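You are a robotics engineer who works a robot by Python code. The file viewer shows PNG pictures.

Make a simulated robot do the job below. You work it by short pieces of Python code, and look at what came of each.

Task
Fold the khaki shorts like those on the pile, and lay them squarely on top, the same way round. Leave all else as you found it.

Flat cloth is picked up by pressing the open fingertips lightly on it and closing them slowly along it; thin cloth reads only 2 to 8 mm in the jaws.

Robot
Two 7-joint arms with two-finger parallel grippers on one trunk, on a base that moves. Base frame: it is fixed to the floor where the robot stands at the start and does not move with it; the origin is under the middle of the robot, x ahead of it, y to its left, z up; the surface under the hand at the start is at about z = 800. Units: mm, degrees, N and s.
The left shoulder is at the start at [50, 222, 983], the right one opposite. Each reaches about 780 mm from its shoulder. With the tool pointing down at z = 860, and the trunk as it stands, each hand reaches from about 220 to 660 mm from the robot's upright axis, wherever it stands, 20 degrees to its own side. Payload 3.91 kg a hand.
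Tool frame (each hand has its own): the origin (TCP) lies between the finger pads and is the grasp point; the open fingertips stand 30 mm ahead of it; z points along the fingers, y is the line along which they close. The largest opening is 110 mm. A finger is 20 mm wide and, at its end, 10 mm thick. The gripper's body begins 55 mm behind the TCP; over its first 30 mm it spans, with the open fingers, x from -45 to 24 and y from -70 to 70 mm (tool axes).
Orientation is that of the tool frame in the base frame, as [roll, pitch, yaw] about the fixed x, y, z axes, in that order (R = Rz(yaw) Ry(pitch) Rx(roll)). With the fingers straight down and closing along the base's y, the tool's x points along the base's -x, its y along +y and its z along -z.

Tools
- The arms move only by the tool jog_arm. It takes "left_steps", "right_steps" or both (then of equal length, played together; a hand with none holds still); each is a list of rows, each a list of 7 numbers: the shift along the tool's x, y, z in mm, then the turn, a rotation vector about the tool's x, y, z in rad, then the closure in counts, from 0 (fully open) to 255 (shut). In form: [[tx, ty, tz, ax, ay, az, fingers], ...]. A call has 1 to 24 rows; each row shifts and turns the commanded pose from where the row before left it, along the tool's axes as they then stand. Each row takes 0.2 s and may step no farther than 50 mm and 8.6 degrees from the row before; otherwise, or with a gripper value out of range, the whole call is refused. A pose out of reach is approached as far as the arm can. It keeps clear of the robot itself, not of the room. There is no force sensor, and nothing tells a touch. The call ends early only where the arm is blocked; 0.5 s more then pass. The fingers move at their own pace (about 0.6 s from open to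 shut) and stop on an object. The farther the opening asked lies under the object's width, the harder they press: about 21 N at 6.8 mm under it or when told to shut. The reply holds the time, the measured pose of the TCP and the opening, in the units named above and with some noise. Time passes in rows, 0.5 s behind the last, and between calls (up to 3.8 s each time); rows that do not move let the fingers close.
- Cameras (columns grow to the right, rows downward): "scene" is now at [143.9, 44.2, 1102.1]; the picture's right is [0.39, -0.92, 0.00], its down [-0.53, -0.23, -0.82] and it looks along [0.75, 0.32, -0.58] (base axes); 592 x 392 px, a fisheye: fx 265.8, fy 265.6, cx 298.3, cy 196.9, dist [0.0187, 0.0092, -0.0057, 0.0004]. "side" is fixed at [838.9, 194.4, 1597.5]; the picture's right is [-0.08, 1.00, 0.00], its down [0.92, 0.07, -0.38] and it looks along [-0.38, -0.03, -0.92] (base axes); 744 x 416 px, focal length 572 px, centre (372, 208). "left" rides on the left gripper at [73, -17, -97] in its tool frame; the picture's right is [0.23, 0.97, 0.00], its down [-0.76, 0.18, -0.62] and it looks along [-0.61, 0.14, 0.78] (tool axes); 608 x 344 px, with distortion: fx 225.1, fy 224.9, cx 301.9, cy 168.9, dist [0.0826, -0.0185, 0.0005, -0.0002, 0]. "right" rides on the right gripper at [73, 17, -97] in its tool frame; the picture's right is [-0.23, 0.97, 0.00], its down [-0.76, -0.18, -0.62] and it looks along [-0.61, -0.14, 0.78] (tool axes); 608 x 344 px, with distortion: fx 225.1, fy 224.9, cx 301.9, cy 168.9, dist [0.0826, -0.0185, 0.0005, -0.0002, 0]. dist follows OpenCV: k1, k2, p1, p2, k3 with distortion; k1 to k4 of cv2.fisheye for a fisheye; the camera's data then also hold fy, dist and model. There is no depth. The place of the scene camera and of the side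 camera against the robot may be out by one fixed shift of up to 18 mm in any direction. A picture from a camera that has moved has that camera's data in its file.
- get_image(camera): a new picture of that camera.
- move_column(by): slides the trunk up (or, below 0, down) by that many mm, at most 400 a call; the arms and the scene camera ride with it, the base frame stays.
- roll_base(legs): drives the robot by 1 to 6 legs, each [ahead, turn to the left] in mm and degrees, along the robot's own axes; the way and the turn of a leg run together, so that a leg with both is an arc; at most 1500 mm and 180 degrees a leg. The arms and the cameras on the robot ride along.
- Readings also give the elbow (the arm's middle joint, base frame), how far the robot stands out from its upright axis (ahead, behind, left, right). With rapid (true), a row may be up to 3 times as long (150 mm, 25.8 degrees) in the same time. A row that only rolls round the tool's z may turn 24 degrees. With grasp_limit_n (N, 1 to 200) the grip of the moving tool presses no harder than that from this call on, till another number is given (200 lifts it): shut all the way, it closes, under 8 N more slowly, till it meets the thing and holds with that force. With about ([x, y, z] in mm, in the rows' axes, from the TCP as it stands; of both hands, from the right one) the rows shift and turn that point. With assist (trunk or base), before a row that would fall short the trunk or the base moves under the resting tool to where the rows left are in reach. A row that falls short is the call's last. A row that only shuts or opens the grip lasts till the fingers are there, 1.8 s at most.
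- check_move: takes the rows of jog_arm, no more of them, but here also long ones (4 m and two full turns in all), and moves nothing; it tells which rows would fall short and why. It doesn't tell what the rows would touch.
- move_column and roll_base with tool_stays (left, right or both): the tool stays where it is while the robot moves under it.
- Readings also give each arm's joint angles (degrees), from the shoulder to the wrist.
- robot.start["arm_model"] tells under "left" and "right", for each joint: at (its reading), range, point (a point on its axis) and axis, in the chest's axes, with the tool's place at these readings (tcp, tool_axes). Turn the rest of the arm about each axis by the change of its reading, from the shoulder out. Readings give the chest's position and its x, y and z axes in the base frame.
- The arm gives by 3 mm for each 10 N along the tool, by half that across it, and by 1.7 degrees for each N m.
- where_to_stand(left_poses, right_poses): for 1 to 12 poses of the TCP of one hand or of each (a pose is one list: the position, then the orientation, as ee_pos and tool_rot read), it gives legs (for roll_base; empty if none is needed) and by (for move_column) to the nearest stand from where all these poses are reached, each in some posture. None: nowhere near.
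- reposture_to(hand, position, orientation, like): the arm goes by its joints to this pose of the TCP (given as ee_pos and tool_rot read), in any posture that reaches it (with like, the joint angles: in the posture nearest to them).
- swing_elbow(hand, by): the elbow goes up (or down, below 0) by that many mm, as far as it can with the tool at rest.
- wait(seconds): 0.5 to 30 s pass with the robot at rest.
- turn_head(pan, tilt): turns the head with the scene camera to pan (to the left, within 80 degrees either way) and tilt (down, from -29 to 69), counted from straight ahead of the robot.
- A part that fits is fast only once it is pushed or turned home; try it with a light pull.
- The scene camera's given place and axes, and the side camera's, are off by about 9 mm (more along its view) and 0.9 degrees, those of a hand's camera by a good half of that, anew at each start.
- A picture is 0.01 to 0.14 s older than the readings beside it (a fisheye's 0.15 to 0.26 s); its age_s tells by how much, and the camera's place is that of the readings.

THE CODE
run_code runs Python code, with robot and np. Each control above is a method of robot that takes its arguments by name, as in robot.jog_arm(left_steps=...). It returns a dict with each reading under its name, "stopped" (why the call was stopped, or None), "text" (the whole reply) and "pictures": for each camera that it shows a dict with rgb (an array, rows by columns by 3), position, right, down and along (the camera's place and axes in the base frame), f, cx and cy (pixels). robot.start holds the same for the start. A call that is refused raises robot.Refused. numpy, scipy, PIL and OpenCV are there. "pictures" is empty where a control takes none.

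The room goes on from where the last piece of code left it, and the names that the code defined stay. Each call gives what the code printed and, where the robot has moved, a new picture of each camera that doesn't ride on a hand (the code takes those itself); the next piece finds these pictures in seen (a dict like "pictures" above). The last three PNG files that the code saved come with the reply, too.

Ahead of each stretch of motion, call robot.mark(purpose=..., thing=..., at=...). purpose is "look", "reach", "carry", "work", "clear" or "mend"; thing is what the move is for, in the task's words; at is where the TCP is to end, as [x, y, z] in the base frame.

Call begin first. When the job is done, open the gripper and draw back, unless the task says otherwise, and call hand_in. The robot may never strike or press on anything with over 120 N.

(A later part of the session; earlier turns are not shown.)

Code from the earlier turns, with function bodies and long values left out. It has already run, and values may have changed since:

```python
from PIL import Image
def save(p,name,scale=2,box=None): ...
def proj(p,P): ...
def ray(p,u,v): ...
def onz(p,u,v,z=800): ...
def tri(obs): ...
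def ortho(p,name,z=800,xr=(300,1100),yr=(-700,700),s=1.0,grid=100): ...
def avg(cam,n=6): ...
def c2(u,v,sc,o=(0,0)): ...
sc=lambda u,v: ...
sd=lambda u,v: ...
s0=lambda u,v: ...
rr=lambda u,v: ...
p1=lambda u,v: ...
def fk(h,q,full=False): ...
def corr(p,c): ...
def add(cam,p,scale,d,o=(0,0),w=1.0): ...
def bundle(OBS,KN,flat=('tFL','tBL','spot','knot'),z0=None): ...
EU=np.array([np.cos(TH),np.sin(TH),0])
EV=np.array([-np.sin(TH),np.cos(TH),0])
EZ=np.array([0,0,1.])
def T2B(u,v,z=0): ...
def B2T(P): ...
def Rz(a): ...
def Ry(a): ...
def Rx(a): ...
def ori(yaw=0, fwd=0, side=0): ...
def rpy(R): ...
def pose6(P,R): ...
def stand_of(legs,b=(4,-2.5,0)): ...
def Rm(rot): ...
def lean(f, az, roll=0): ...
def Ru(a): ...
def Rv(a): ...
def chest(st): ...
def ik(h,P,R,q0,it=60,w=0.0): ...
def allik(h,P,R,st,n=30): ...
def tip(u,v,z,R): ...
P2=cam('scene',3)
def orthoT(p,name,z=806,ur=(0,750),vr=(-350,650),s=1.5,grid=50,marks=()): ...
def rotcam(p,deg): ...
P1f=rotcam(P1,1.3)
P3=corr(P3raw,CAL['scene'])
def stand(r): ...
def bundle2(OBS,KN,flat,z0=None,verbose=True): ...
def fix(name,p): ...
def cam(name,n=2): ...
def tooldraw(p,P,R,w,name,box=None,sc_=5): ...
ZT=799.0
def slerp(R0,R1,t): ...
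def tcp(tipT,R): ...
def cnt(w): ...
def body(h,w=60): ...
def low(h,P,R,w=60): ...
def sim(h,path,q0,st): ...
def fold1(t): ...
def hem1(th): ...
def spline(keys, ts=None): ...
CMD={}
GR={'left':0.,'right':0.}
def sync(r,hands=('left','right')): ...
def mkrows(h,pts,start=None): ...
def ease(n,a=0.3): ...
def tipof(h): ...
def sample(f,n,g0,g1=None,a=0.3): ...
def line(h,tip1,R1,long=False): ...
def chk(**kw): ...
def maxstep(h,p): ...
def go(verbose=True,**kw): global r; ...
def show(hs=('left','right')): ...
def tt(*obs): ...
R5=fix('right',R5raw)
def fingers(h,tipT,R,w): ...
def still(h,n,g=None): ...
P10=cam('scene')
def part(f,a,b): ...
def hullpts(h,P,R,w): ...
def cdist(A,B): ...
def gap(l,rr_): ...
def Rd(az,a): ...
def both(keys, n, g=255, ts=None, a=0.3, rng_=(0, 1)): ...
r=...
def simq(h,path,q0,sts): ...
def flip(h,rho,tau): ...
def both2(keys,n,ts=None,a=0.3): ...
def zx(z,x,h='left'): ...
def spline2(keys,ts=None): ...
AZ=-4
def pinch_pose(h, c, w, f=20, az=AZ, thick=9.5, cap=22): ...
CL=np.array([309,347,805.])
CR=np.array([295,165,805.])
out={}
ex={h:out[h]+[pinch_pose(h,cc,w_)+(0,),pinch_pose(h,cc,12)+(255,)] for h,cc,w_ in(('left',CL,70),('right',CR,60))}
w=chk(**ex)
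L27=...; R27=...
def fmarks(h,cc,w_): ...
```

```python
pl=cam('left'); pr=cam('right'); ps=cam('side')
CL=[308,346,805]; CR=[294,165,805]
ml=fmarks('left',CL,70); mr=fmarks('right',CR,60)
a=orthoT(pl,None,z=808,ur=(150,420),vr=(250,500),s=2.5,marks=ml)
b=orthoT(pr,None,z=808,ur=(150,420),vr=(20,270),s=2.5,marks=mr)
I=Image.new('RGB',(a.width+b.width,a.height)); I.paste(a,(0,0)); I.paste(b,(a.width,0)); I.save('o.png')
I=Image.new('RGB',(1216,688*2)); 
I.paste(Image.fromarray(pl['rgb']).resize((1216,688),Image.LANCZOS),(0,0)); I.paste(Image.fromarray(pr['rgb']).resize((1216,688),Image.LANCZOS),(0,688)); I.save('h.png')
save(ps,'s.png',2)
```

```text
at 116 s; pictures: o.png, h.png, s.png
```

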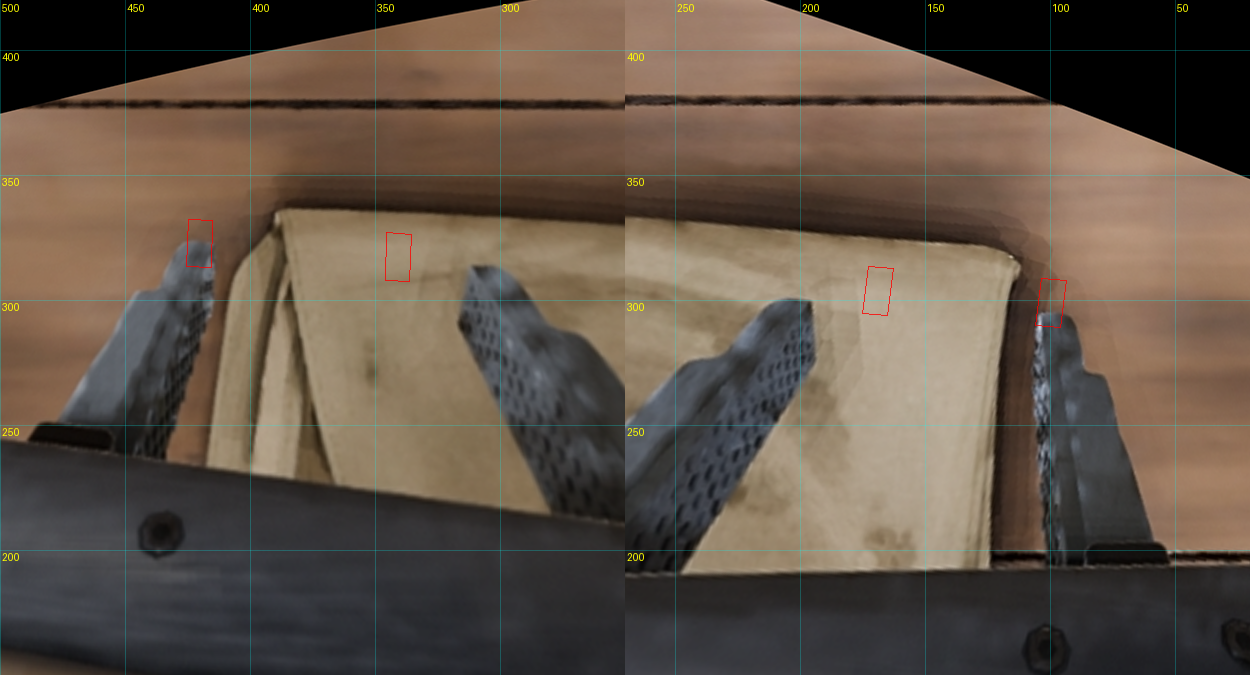

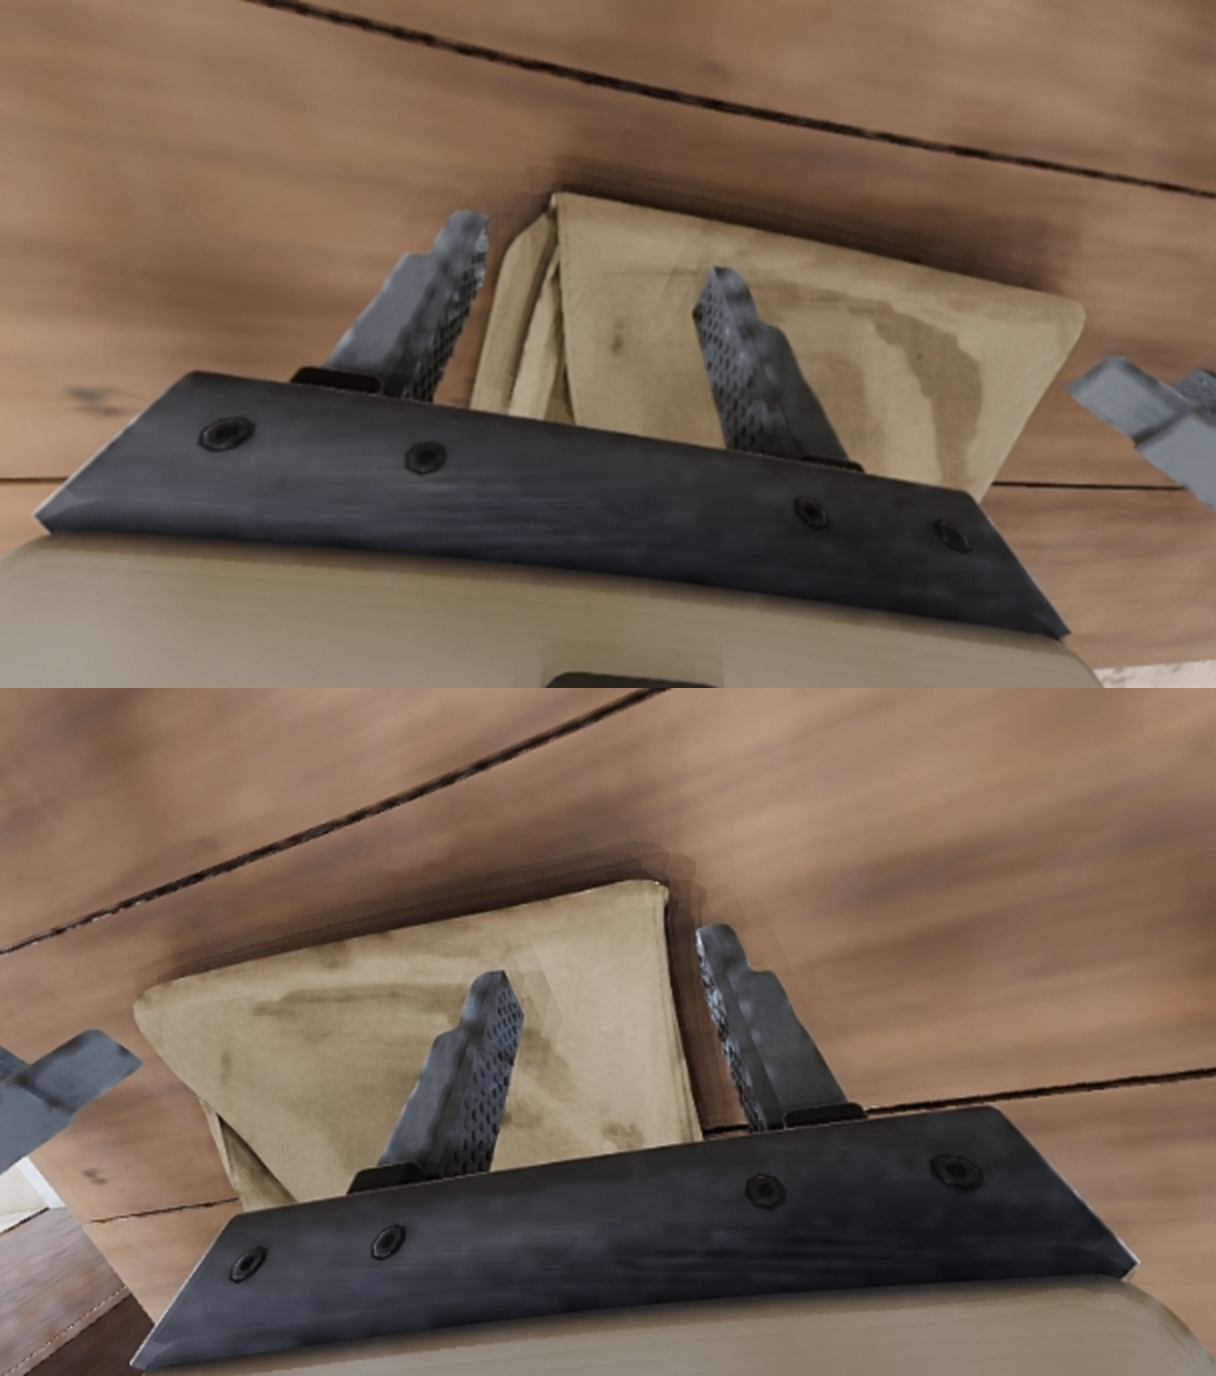

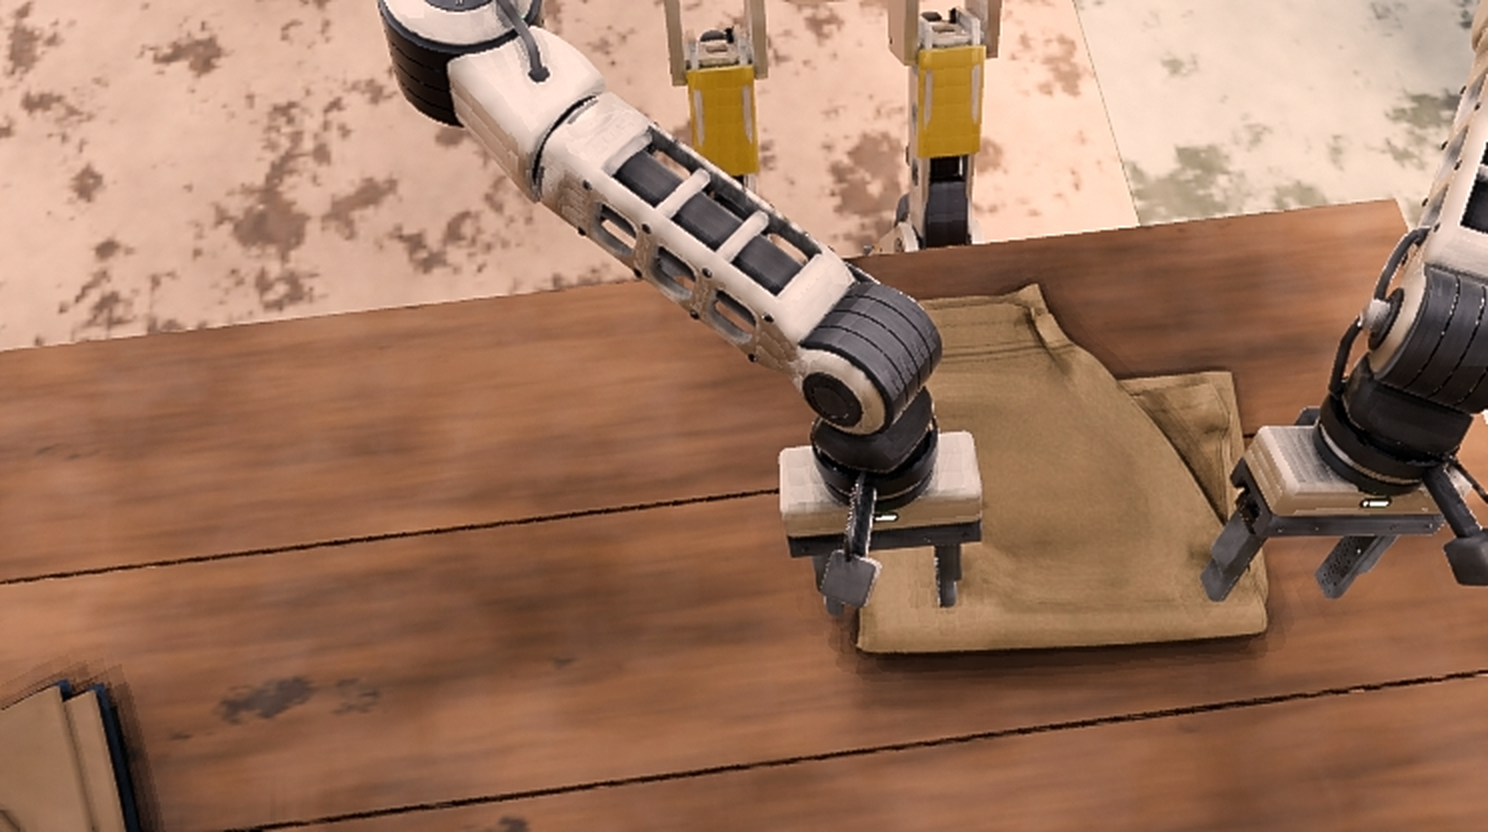

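```python
pc=cam('scene'); save(pc,'c.png',2.5)
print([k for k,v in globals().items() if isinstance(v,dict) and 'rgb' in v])
print(r['text'])
```

```text
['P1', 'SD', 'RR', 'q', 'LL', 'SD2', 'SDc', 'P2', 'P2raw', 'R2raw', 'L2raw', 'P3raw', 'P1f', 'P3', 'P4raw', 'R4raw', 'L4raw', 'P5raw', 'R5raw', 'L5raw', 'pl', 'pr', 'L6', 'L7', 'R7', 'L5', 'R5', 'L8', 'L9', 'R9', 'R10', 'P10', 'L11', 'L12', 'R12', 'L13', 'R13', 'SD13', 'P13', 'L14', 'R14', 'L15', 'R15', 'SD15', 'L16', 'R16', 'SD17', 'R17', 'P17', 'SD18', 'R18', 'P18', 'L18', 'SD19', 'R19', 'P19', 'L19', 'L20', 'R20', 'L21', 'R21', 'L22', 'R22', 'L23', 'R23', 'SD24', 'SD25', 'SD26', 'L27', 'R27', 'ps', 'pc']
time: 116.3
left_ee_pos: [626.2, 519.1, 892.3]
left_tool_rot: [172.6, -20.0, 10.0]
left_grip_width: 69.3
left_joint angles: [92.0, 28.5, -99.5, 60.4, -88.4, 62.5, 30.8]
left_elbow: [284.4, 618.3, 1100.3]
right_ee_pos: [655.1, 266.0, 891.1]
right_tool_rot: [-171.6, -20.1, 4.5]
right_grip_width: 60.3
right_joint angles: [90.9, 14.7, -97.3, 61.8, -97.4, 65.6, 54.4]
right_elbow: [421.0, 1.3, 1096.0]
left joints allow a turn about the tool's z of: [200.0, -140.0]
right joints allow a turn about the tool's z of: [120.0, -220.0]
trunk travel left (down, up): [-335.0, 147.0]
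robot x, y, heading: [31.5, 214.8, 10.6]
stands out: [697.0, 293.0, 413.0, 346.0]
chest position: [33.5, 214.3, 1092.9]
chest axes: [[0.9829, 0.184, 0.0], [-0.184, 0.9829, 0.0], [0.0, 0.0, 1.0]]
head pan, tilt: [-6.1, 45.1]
at 116 s; pictures: c.png
```

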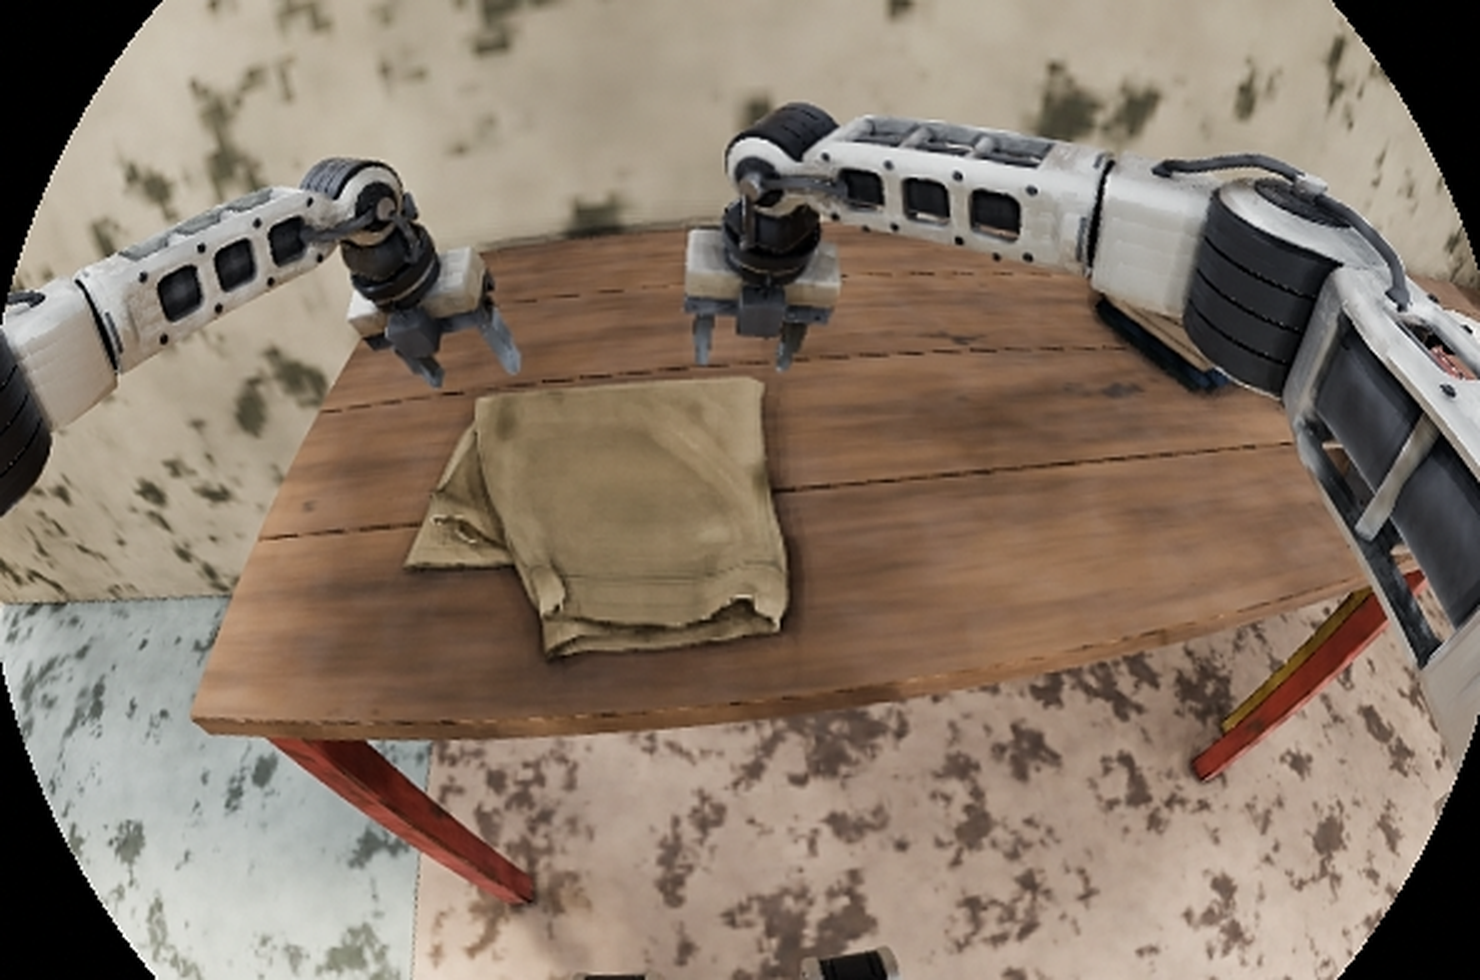

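```python
I=Image.new('RGB',(1480,980*2))
I.paste(Image.fromarray(P2['rgb']).resize((1480,980),Image.LANCZOS),(0,0)); I.paste(Image.fromarray(P3['rgb']).resize((1480,980),Image.LANCZOS),(0,980)); I.save('c.png')
a=orthoT(P2,None,z=842,ur=(100,700),vr=(-800,-250),s=1.3)
b=orthoT(P3,None,z=842,ur=(100,700),vr=(-800,-250),s=1.3)
I=Image.new('RGB',(a.width+b.width,a.height)); I.paste(a,(0,0)); I.paste(b,(a.width,0)); I.save('o.png')
print(B2T(P2['position']),B2T(P3['position']))
```

```text
[-102.9  233.7 1209. ] [-159.5  252.8 1173.1]
at 116 s; pictures: c.png, o.png
```

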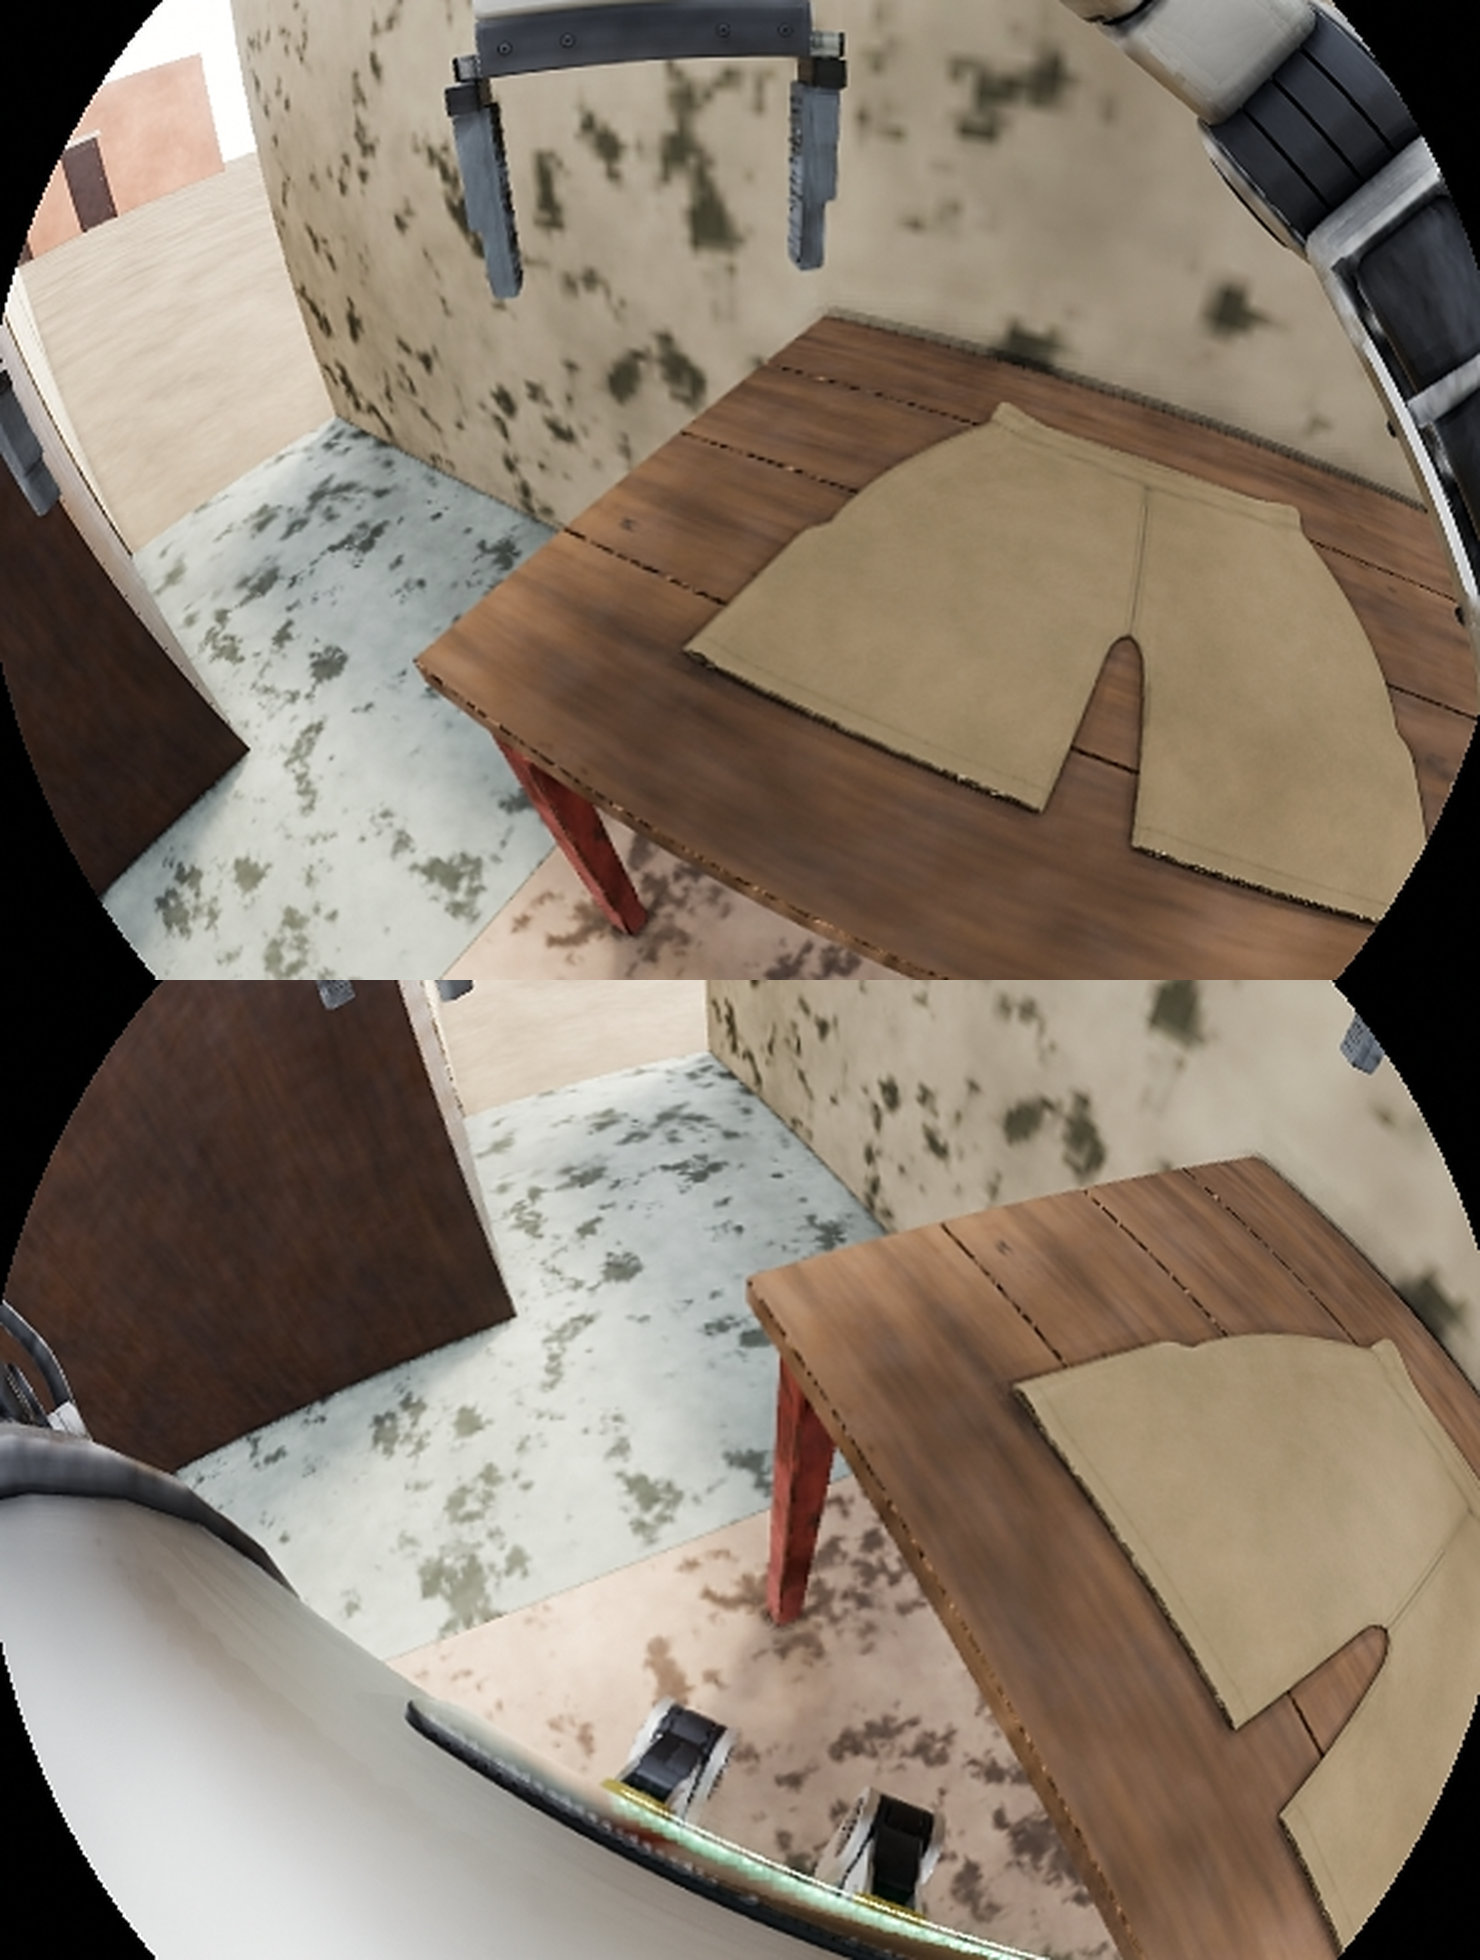

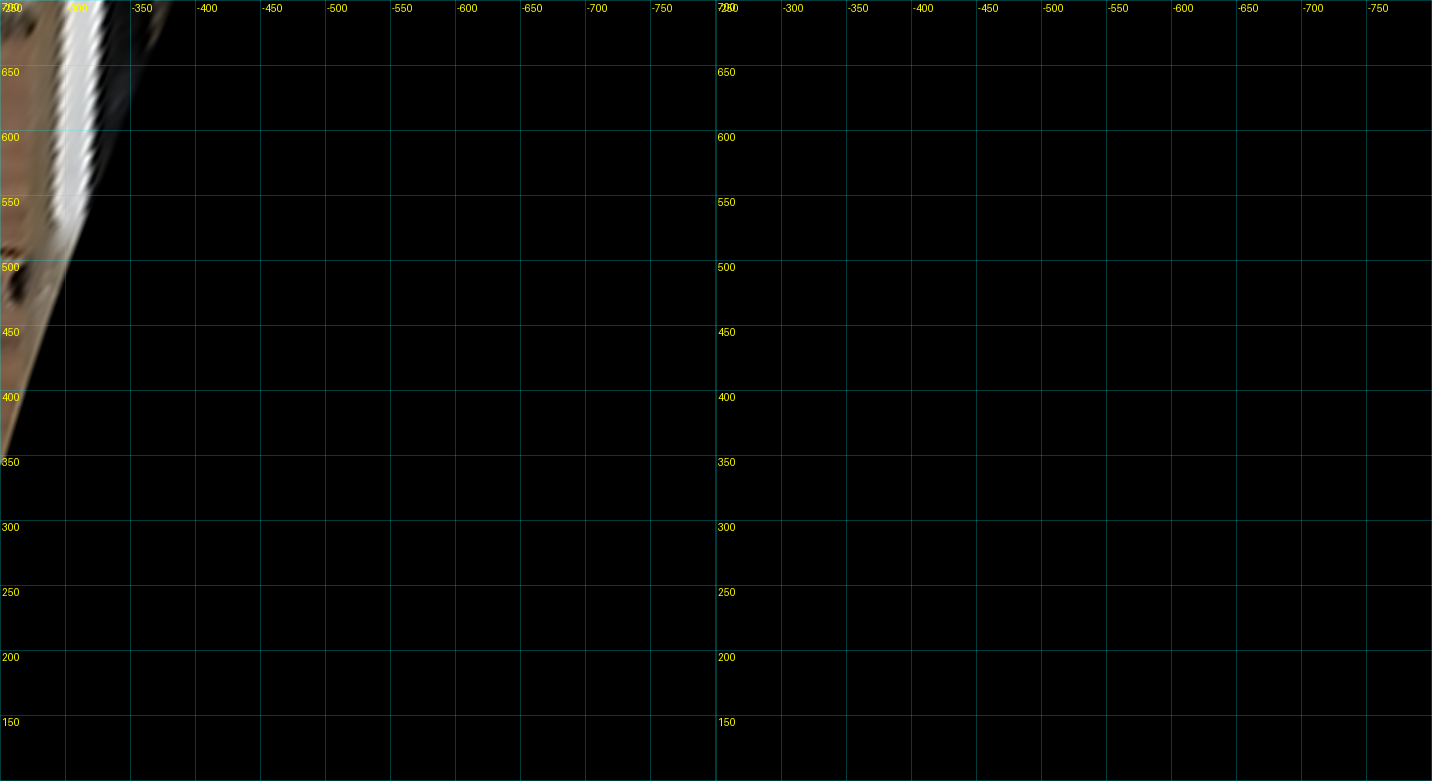

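```python
pc0=T2B(400,-540,840)
for k,v in list(globals().items()):
    if isinstance(v,dict) and 'rgb' in v:
        try:
            uv=proj(v,pc0[None])[0]; H,W=v['rgb'].shape[:2]
            d=pc0-np.array(v['position']); ca=d@np.array(v['along'])/np.linalg.norm(d)
            if 0<uv[0]<W and 0<uv[1]<H and ca>0.3: print(k,np.round(uv),np.round(B2T(v['position'])),round(np.linalg.norm(d)))
        except Exception as e: print(k,e)
```

```text
P1 [358. 168.] [-267.  -48. 1336.] 966
RR [243. 215.] [ -92.  -84. 1372.] 856
P1f [363. 169.] [-267.  -48. 1336.] 966
P5raw [490. 157.] [ -46.  151. 1198.] 897
R5raw [317. 243.] [  40.  -45. 1243.] 732
L5raw [ 34. 240.] [ 322.  240. 1177.] 854
L5 [ 34. 237.] [ 325.  242. 1176.] 854
R5 [317. 243.] [  38.  -43. 1239.] 733
P10 [488. 153.] [ -51.  145. 1201.] 895
L11 [560.  98.] [ 577.  157. 1078.] 757
L12 [527.  96.] [585. 333. 952.] 899
L13 [527.  96.] [590. 304. 948.] 872
L14 [561.  98.] [ 579.  133. 1054.] 728
R14 [388. 299.] [ 214.   96. 1178.] 744
L15 [528.  98.] [589. 289. 948.] 857
R17 [387. 212.] [219. 488. 896.] 1046
P19 [527. 163.] [   6.  180. 1196.] 895
pc [490. 125.] [-196.  184. 1196.] 1003
at 116 s; pictures: none, as the robot has not moved
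```

```python
ims=[orthoT(p,None,z=842,ur=(0,700),vr=(-800,-250),s=1.0) for p in (P1f,R5,P10)]
I=Image.new('RGB',(sum(i.width for i in ims),ims[0].height)); x=0
for i in ims: I.paste(i,(x,0)); x+=i.width
I.save('o.png')
save(P1f,'c.png',2.5)
```

```text
at 116 s; pictures: o.png, c.png
```

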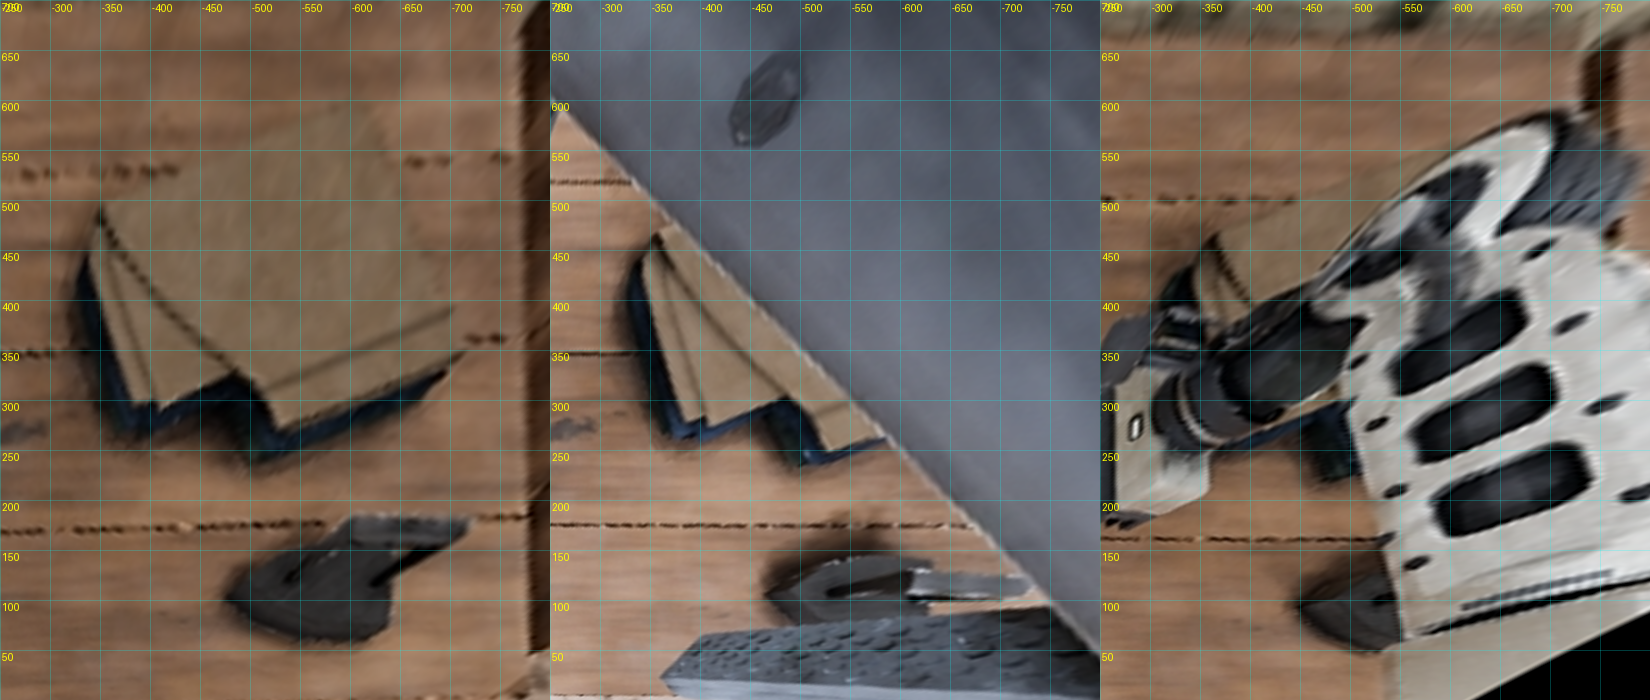

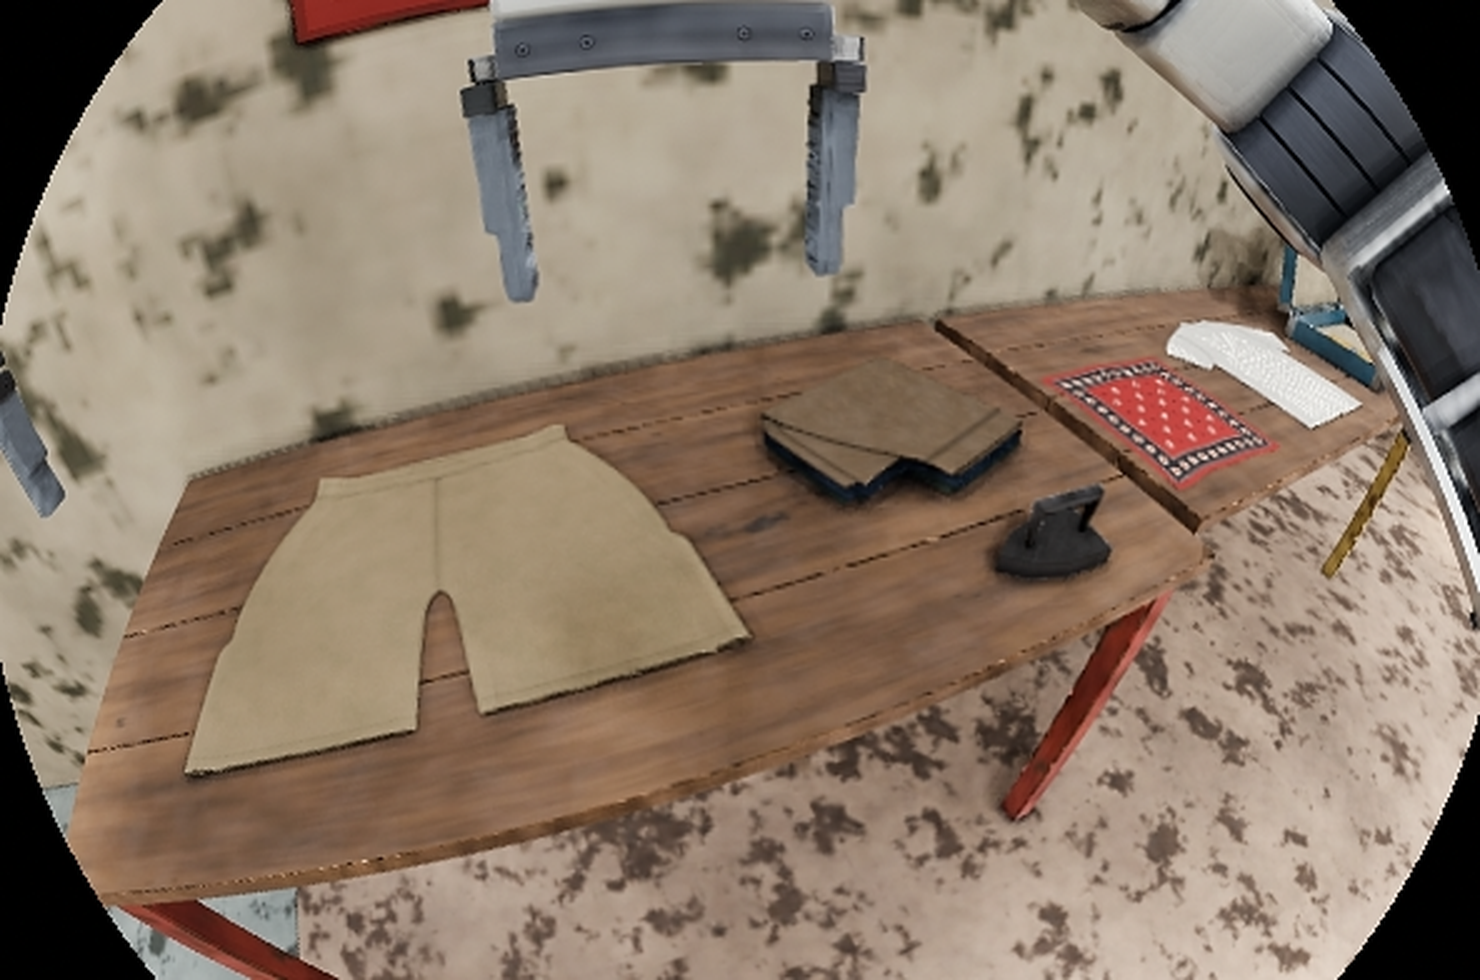

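```python
CL=[307,346,805]; CR=[294,165,805]
PL,RL=pinch_pose('left',CL,70); PR_,RR_=pinch_pose('right',CR,60)
robot.mark(purpose='reach',thing='folded khaki shorts',at=[float(x) for x in PL])
fl=line('left',B2T(PL+30*RL[:,2]),RL); fr=line('right',B2T(PR_+30*RR_[:,2]),RR_)
L=sample(fl,7,cnt(70)); Rr=sample(fr,7,cnt(60))
print(maxstep('left',L),maxstep('right',Rr), low('left',PL,RL,70), low('right',PR_,RR_,60))
go(left=L,right=Rr)
pl=cam('left'); pr=cam('right'); ps=cam('side')
def hands(name='h.png'):
    global pl,pr
    pl=cam('left'); pr=cam('right')
    I=Image.new('RGB',(1216,688*2)); 
    I.paste(Image.fromarray(pl['rgb']).resize((1216,688),Image.LANCZOS),(0,0)); I.paste(Image.fromarray(pr['rgb']).resize((1216,688),Image.LANCZOS),(0,688)); I.save(name)
hands(); save(ps,'s.png',4,(360,120,744,380))
```

```text
(np.float64(11.4), np.float64(0.0)) (np.float64(11.2), np.float64(0.0)) 864.9747473649368 864.5400743638445
left t 118.0 tip [319.8 379.7 808.8] dev [ 0.9 -0.7  4.6] rot [-0.1 -0.4  0.2] w 69.4 q [  86   27 -100   57  -90   57   30]
right t 118.0 tip [302.1 134.4 808. ] dev [0.9 0.2 3.6] rot [ 0.2 -0.4 -0.1] w 60.5 q [  85   12  -99   56 -100   60   52]
at 118 s; pictures: scene, side, h.png, s.png
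```

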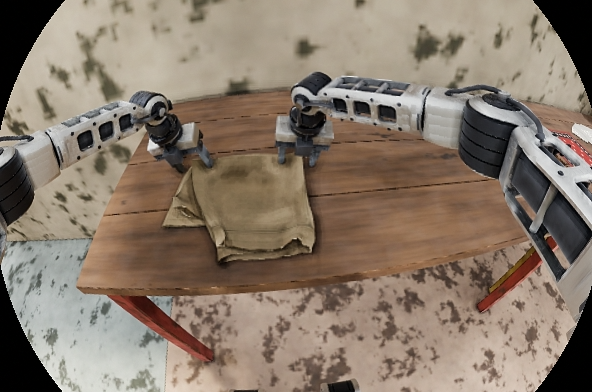

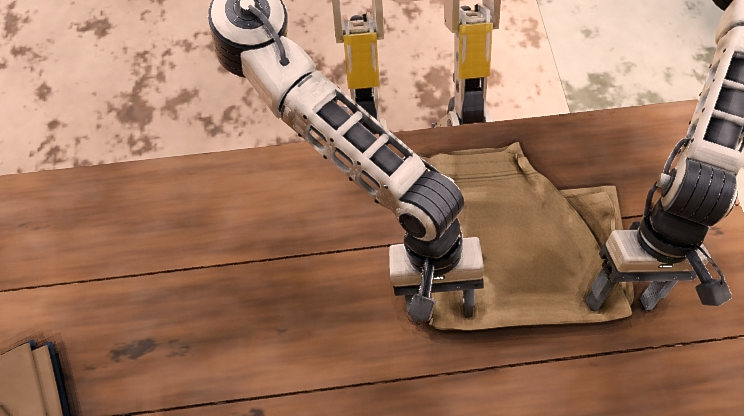

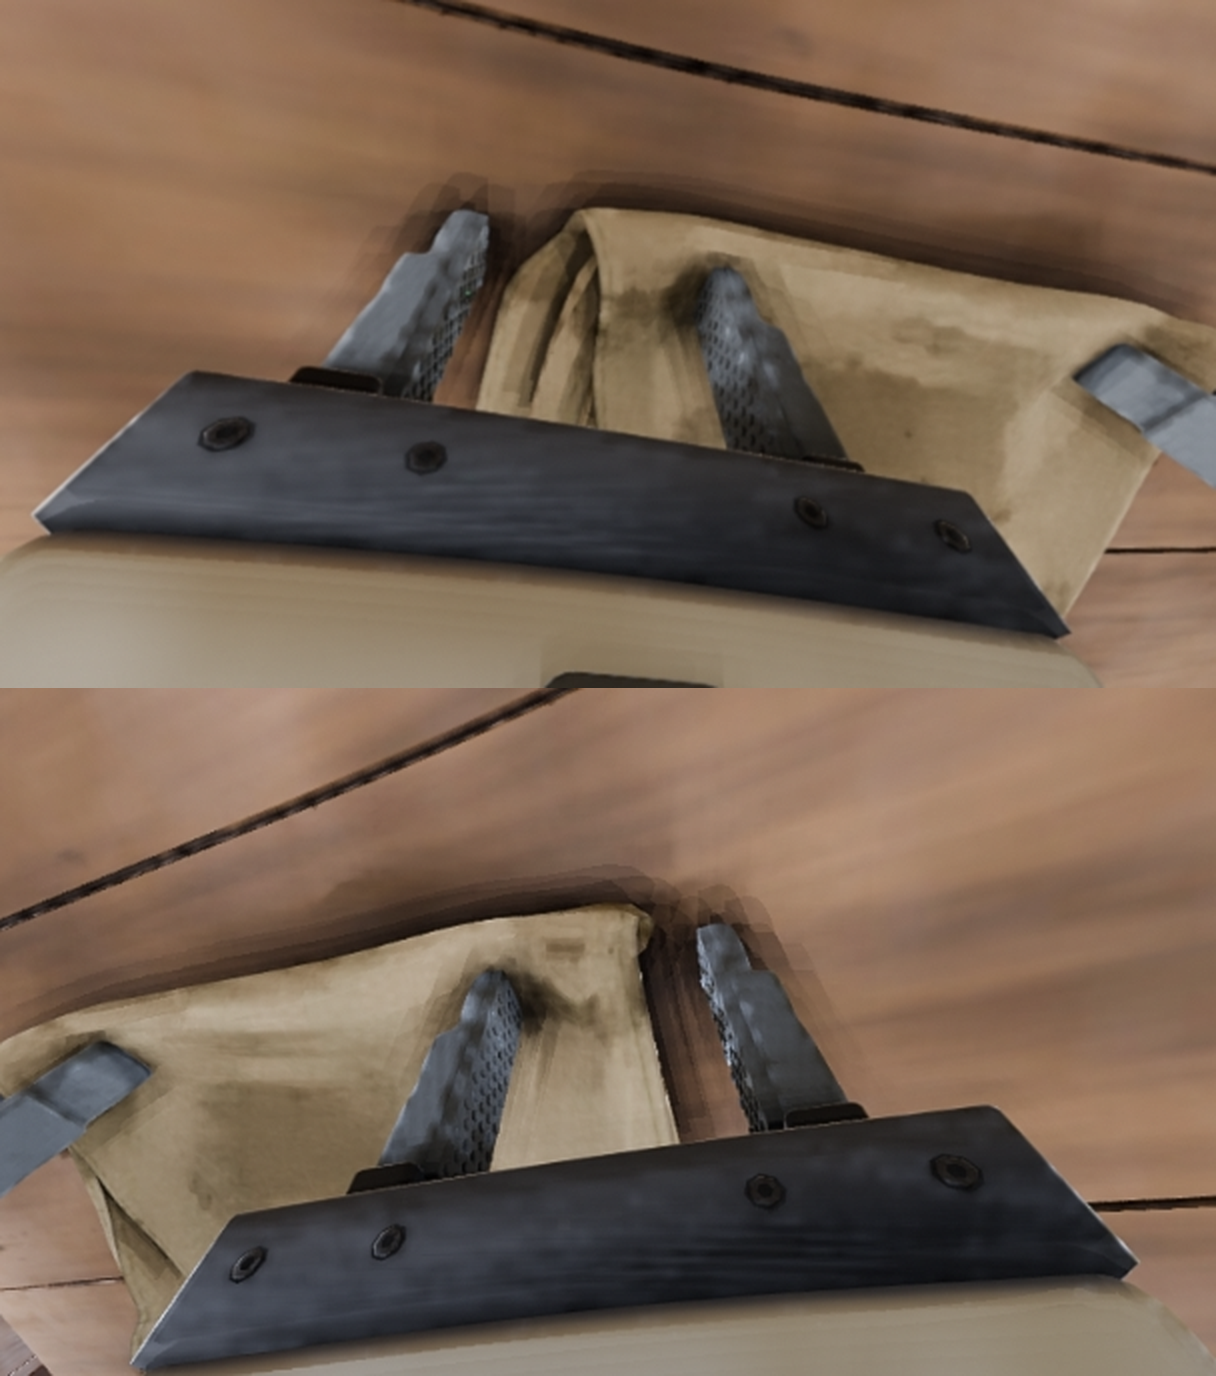

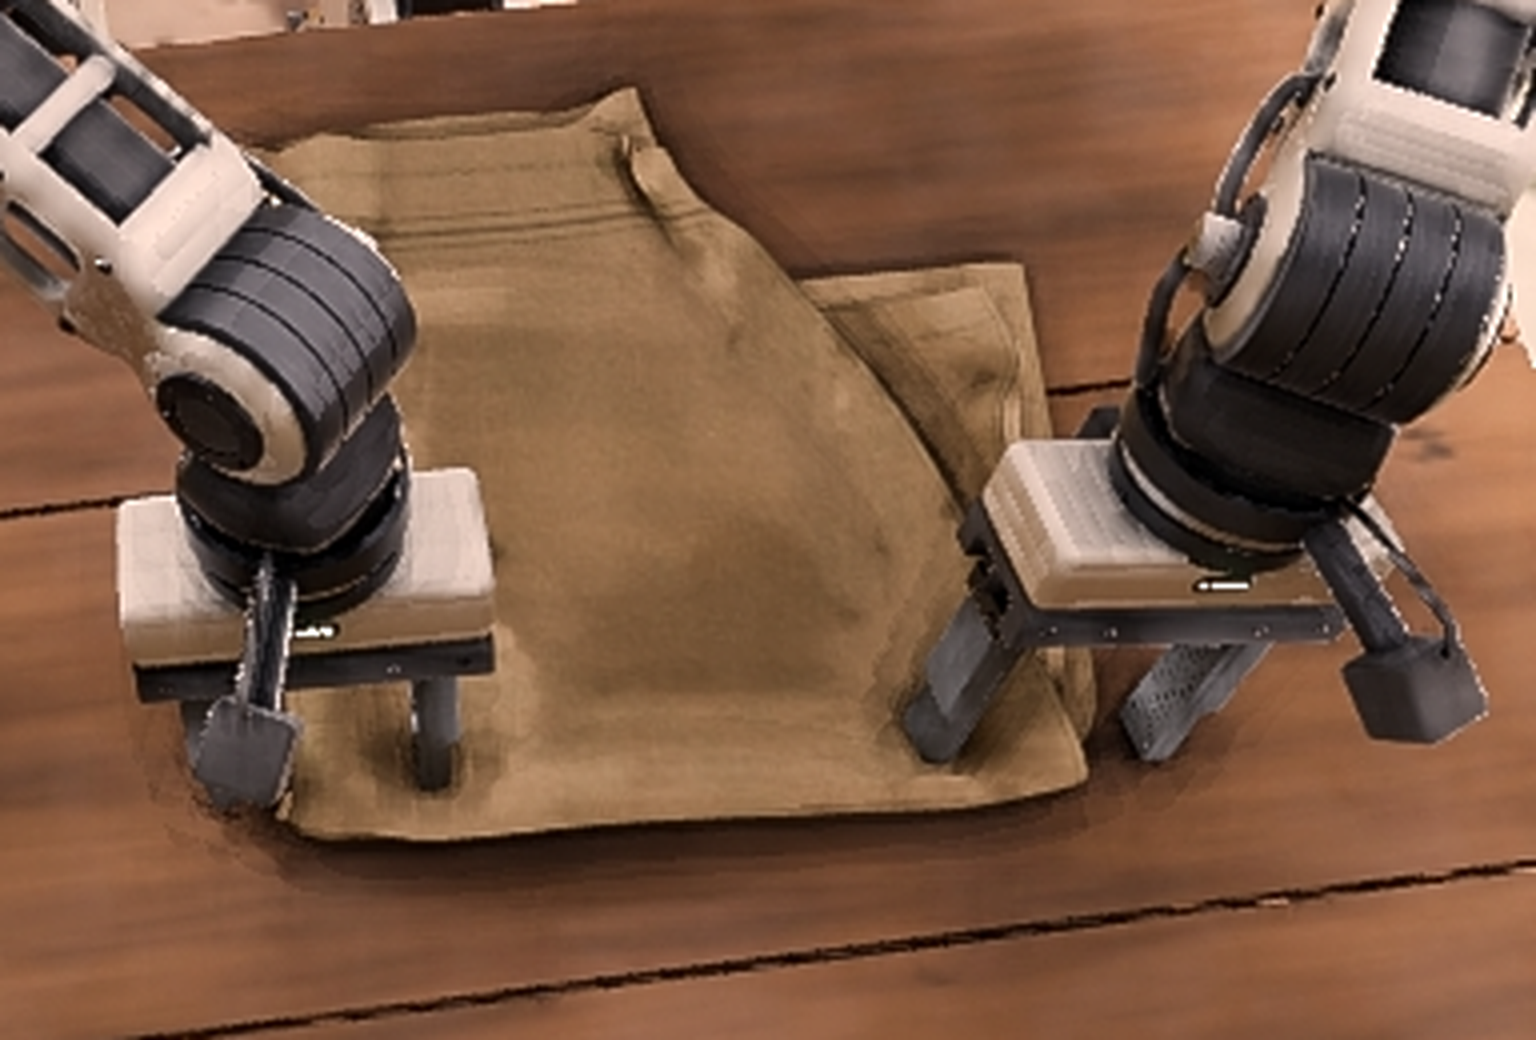

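```python
n=12
L=[];Rr=[]
for i in range(1,n+1):
    t=i/n
    wl=70+(16-70)*t; wr=60+(16-60)*t
    L.append(pinch_pose('left',CL,wl)+(cnt(wl),)); Rr.append(pinch_pose('right',CR,wr)+(cnt(wr),))
for g in (cnt(10),255,255):
    L.append(L[n-1][:2]+(g,)); Rr.append(Rr[n-1][:2]+(g,))
print(maxstep('left',L),maxstep('right',Rr),gap(L[-1],Rr[-1]),[round(low('left',*p[:2],20)) for p in L[::4]])
w=chk(left=L,right=Rr); print(w['text'][:300])
robot.mark(purpose='reach',thing='folded khaki shorts',at=[float(x) for x in L[-1][0]])
if 'every row' in w['text']:
    go(left=L,right=Rr)
    hands(); ps=cam('side'); save(ps,'s.png',4,(360,120,744,380))
```

```text
(np.float64(2.0), np.float64(3.3)) (np.float64(1.6), np.float64(2.8)) 128.0 [865, 864, 859, 849]
every row is in reach
every row is in reach
left t 121.6 tip [317.5 351.2 812.9] dev [ 0.5 -2.8  7.7] rot [-0.9 -0.6  0.1] w 8.6 q [ 81  29 -92  56 -80  53  22]
right t 121.6 tip [304.9 157.  811. ] dev [2.1 1.4 5.7] rot [ 0.2 -0.9 -0.3] w 8.7 q [ 81  16 -93  59 -96  51  50]
at 122 s; pictures: scene, side, h.png, s.png
```

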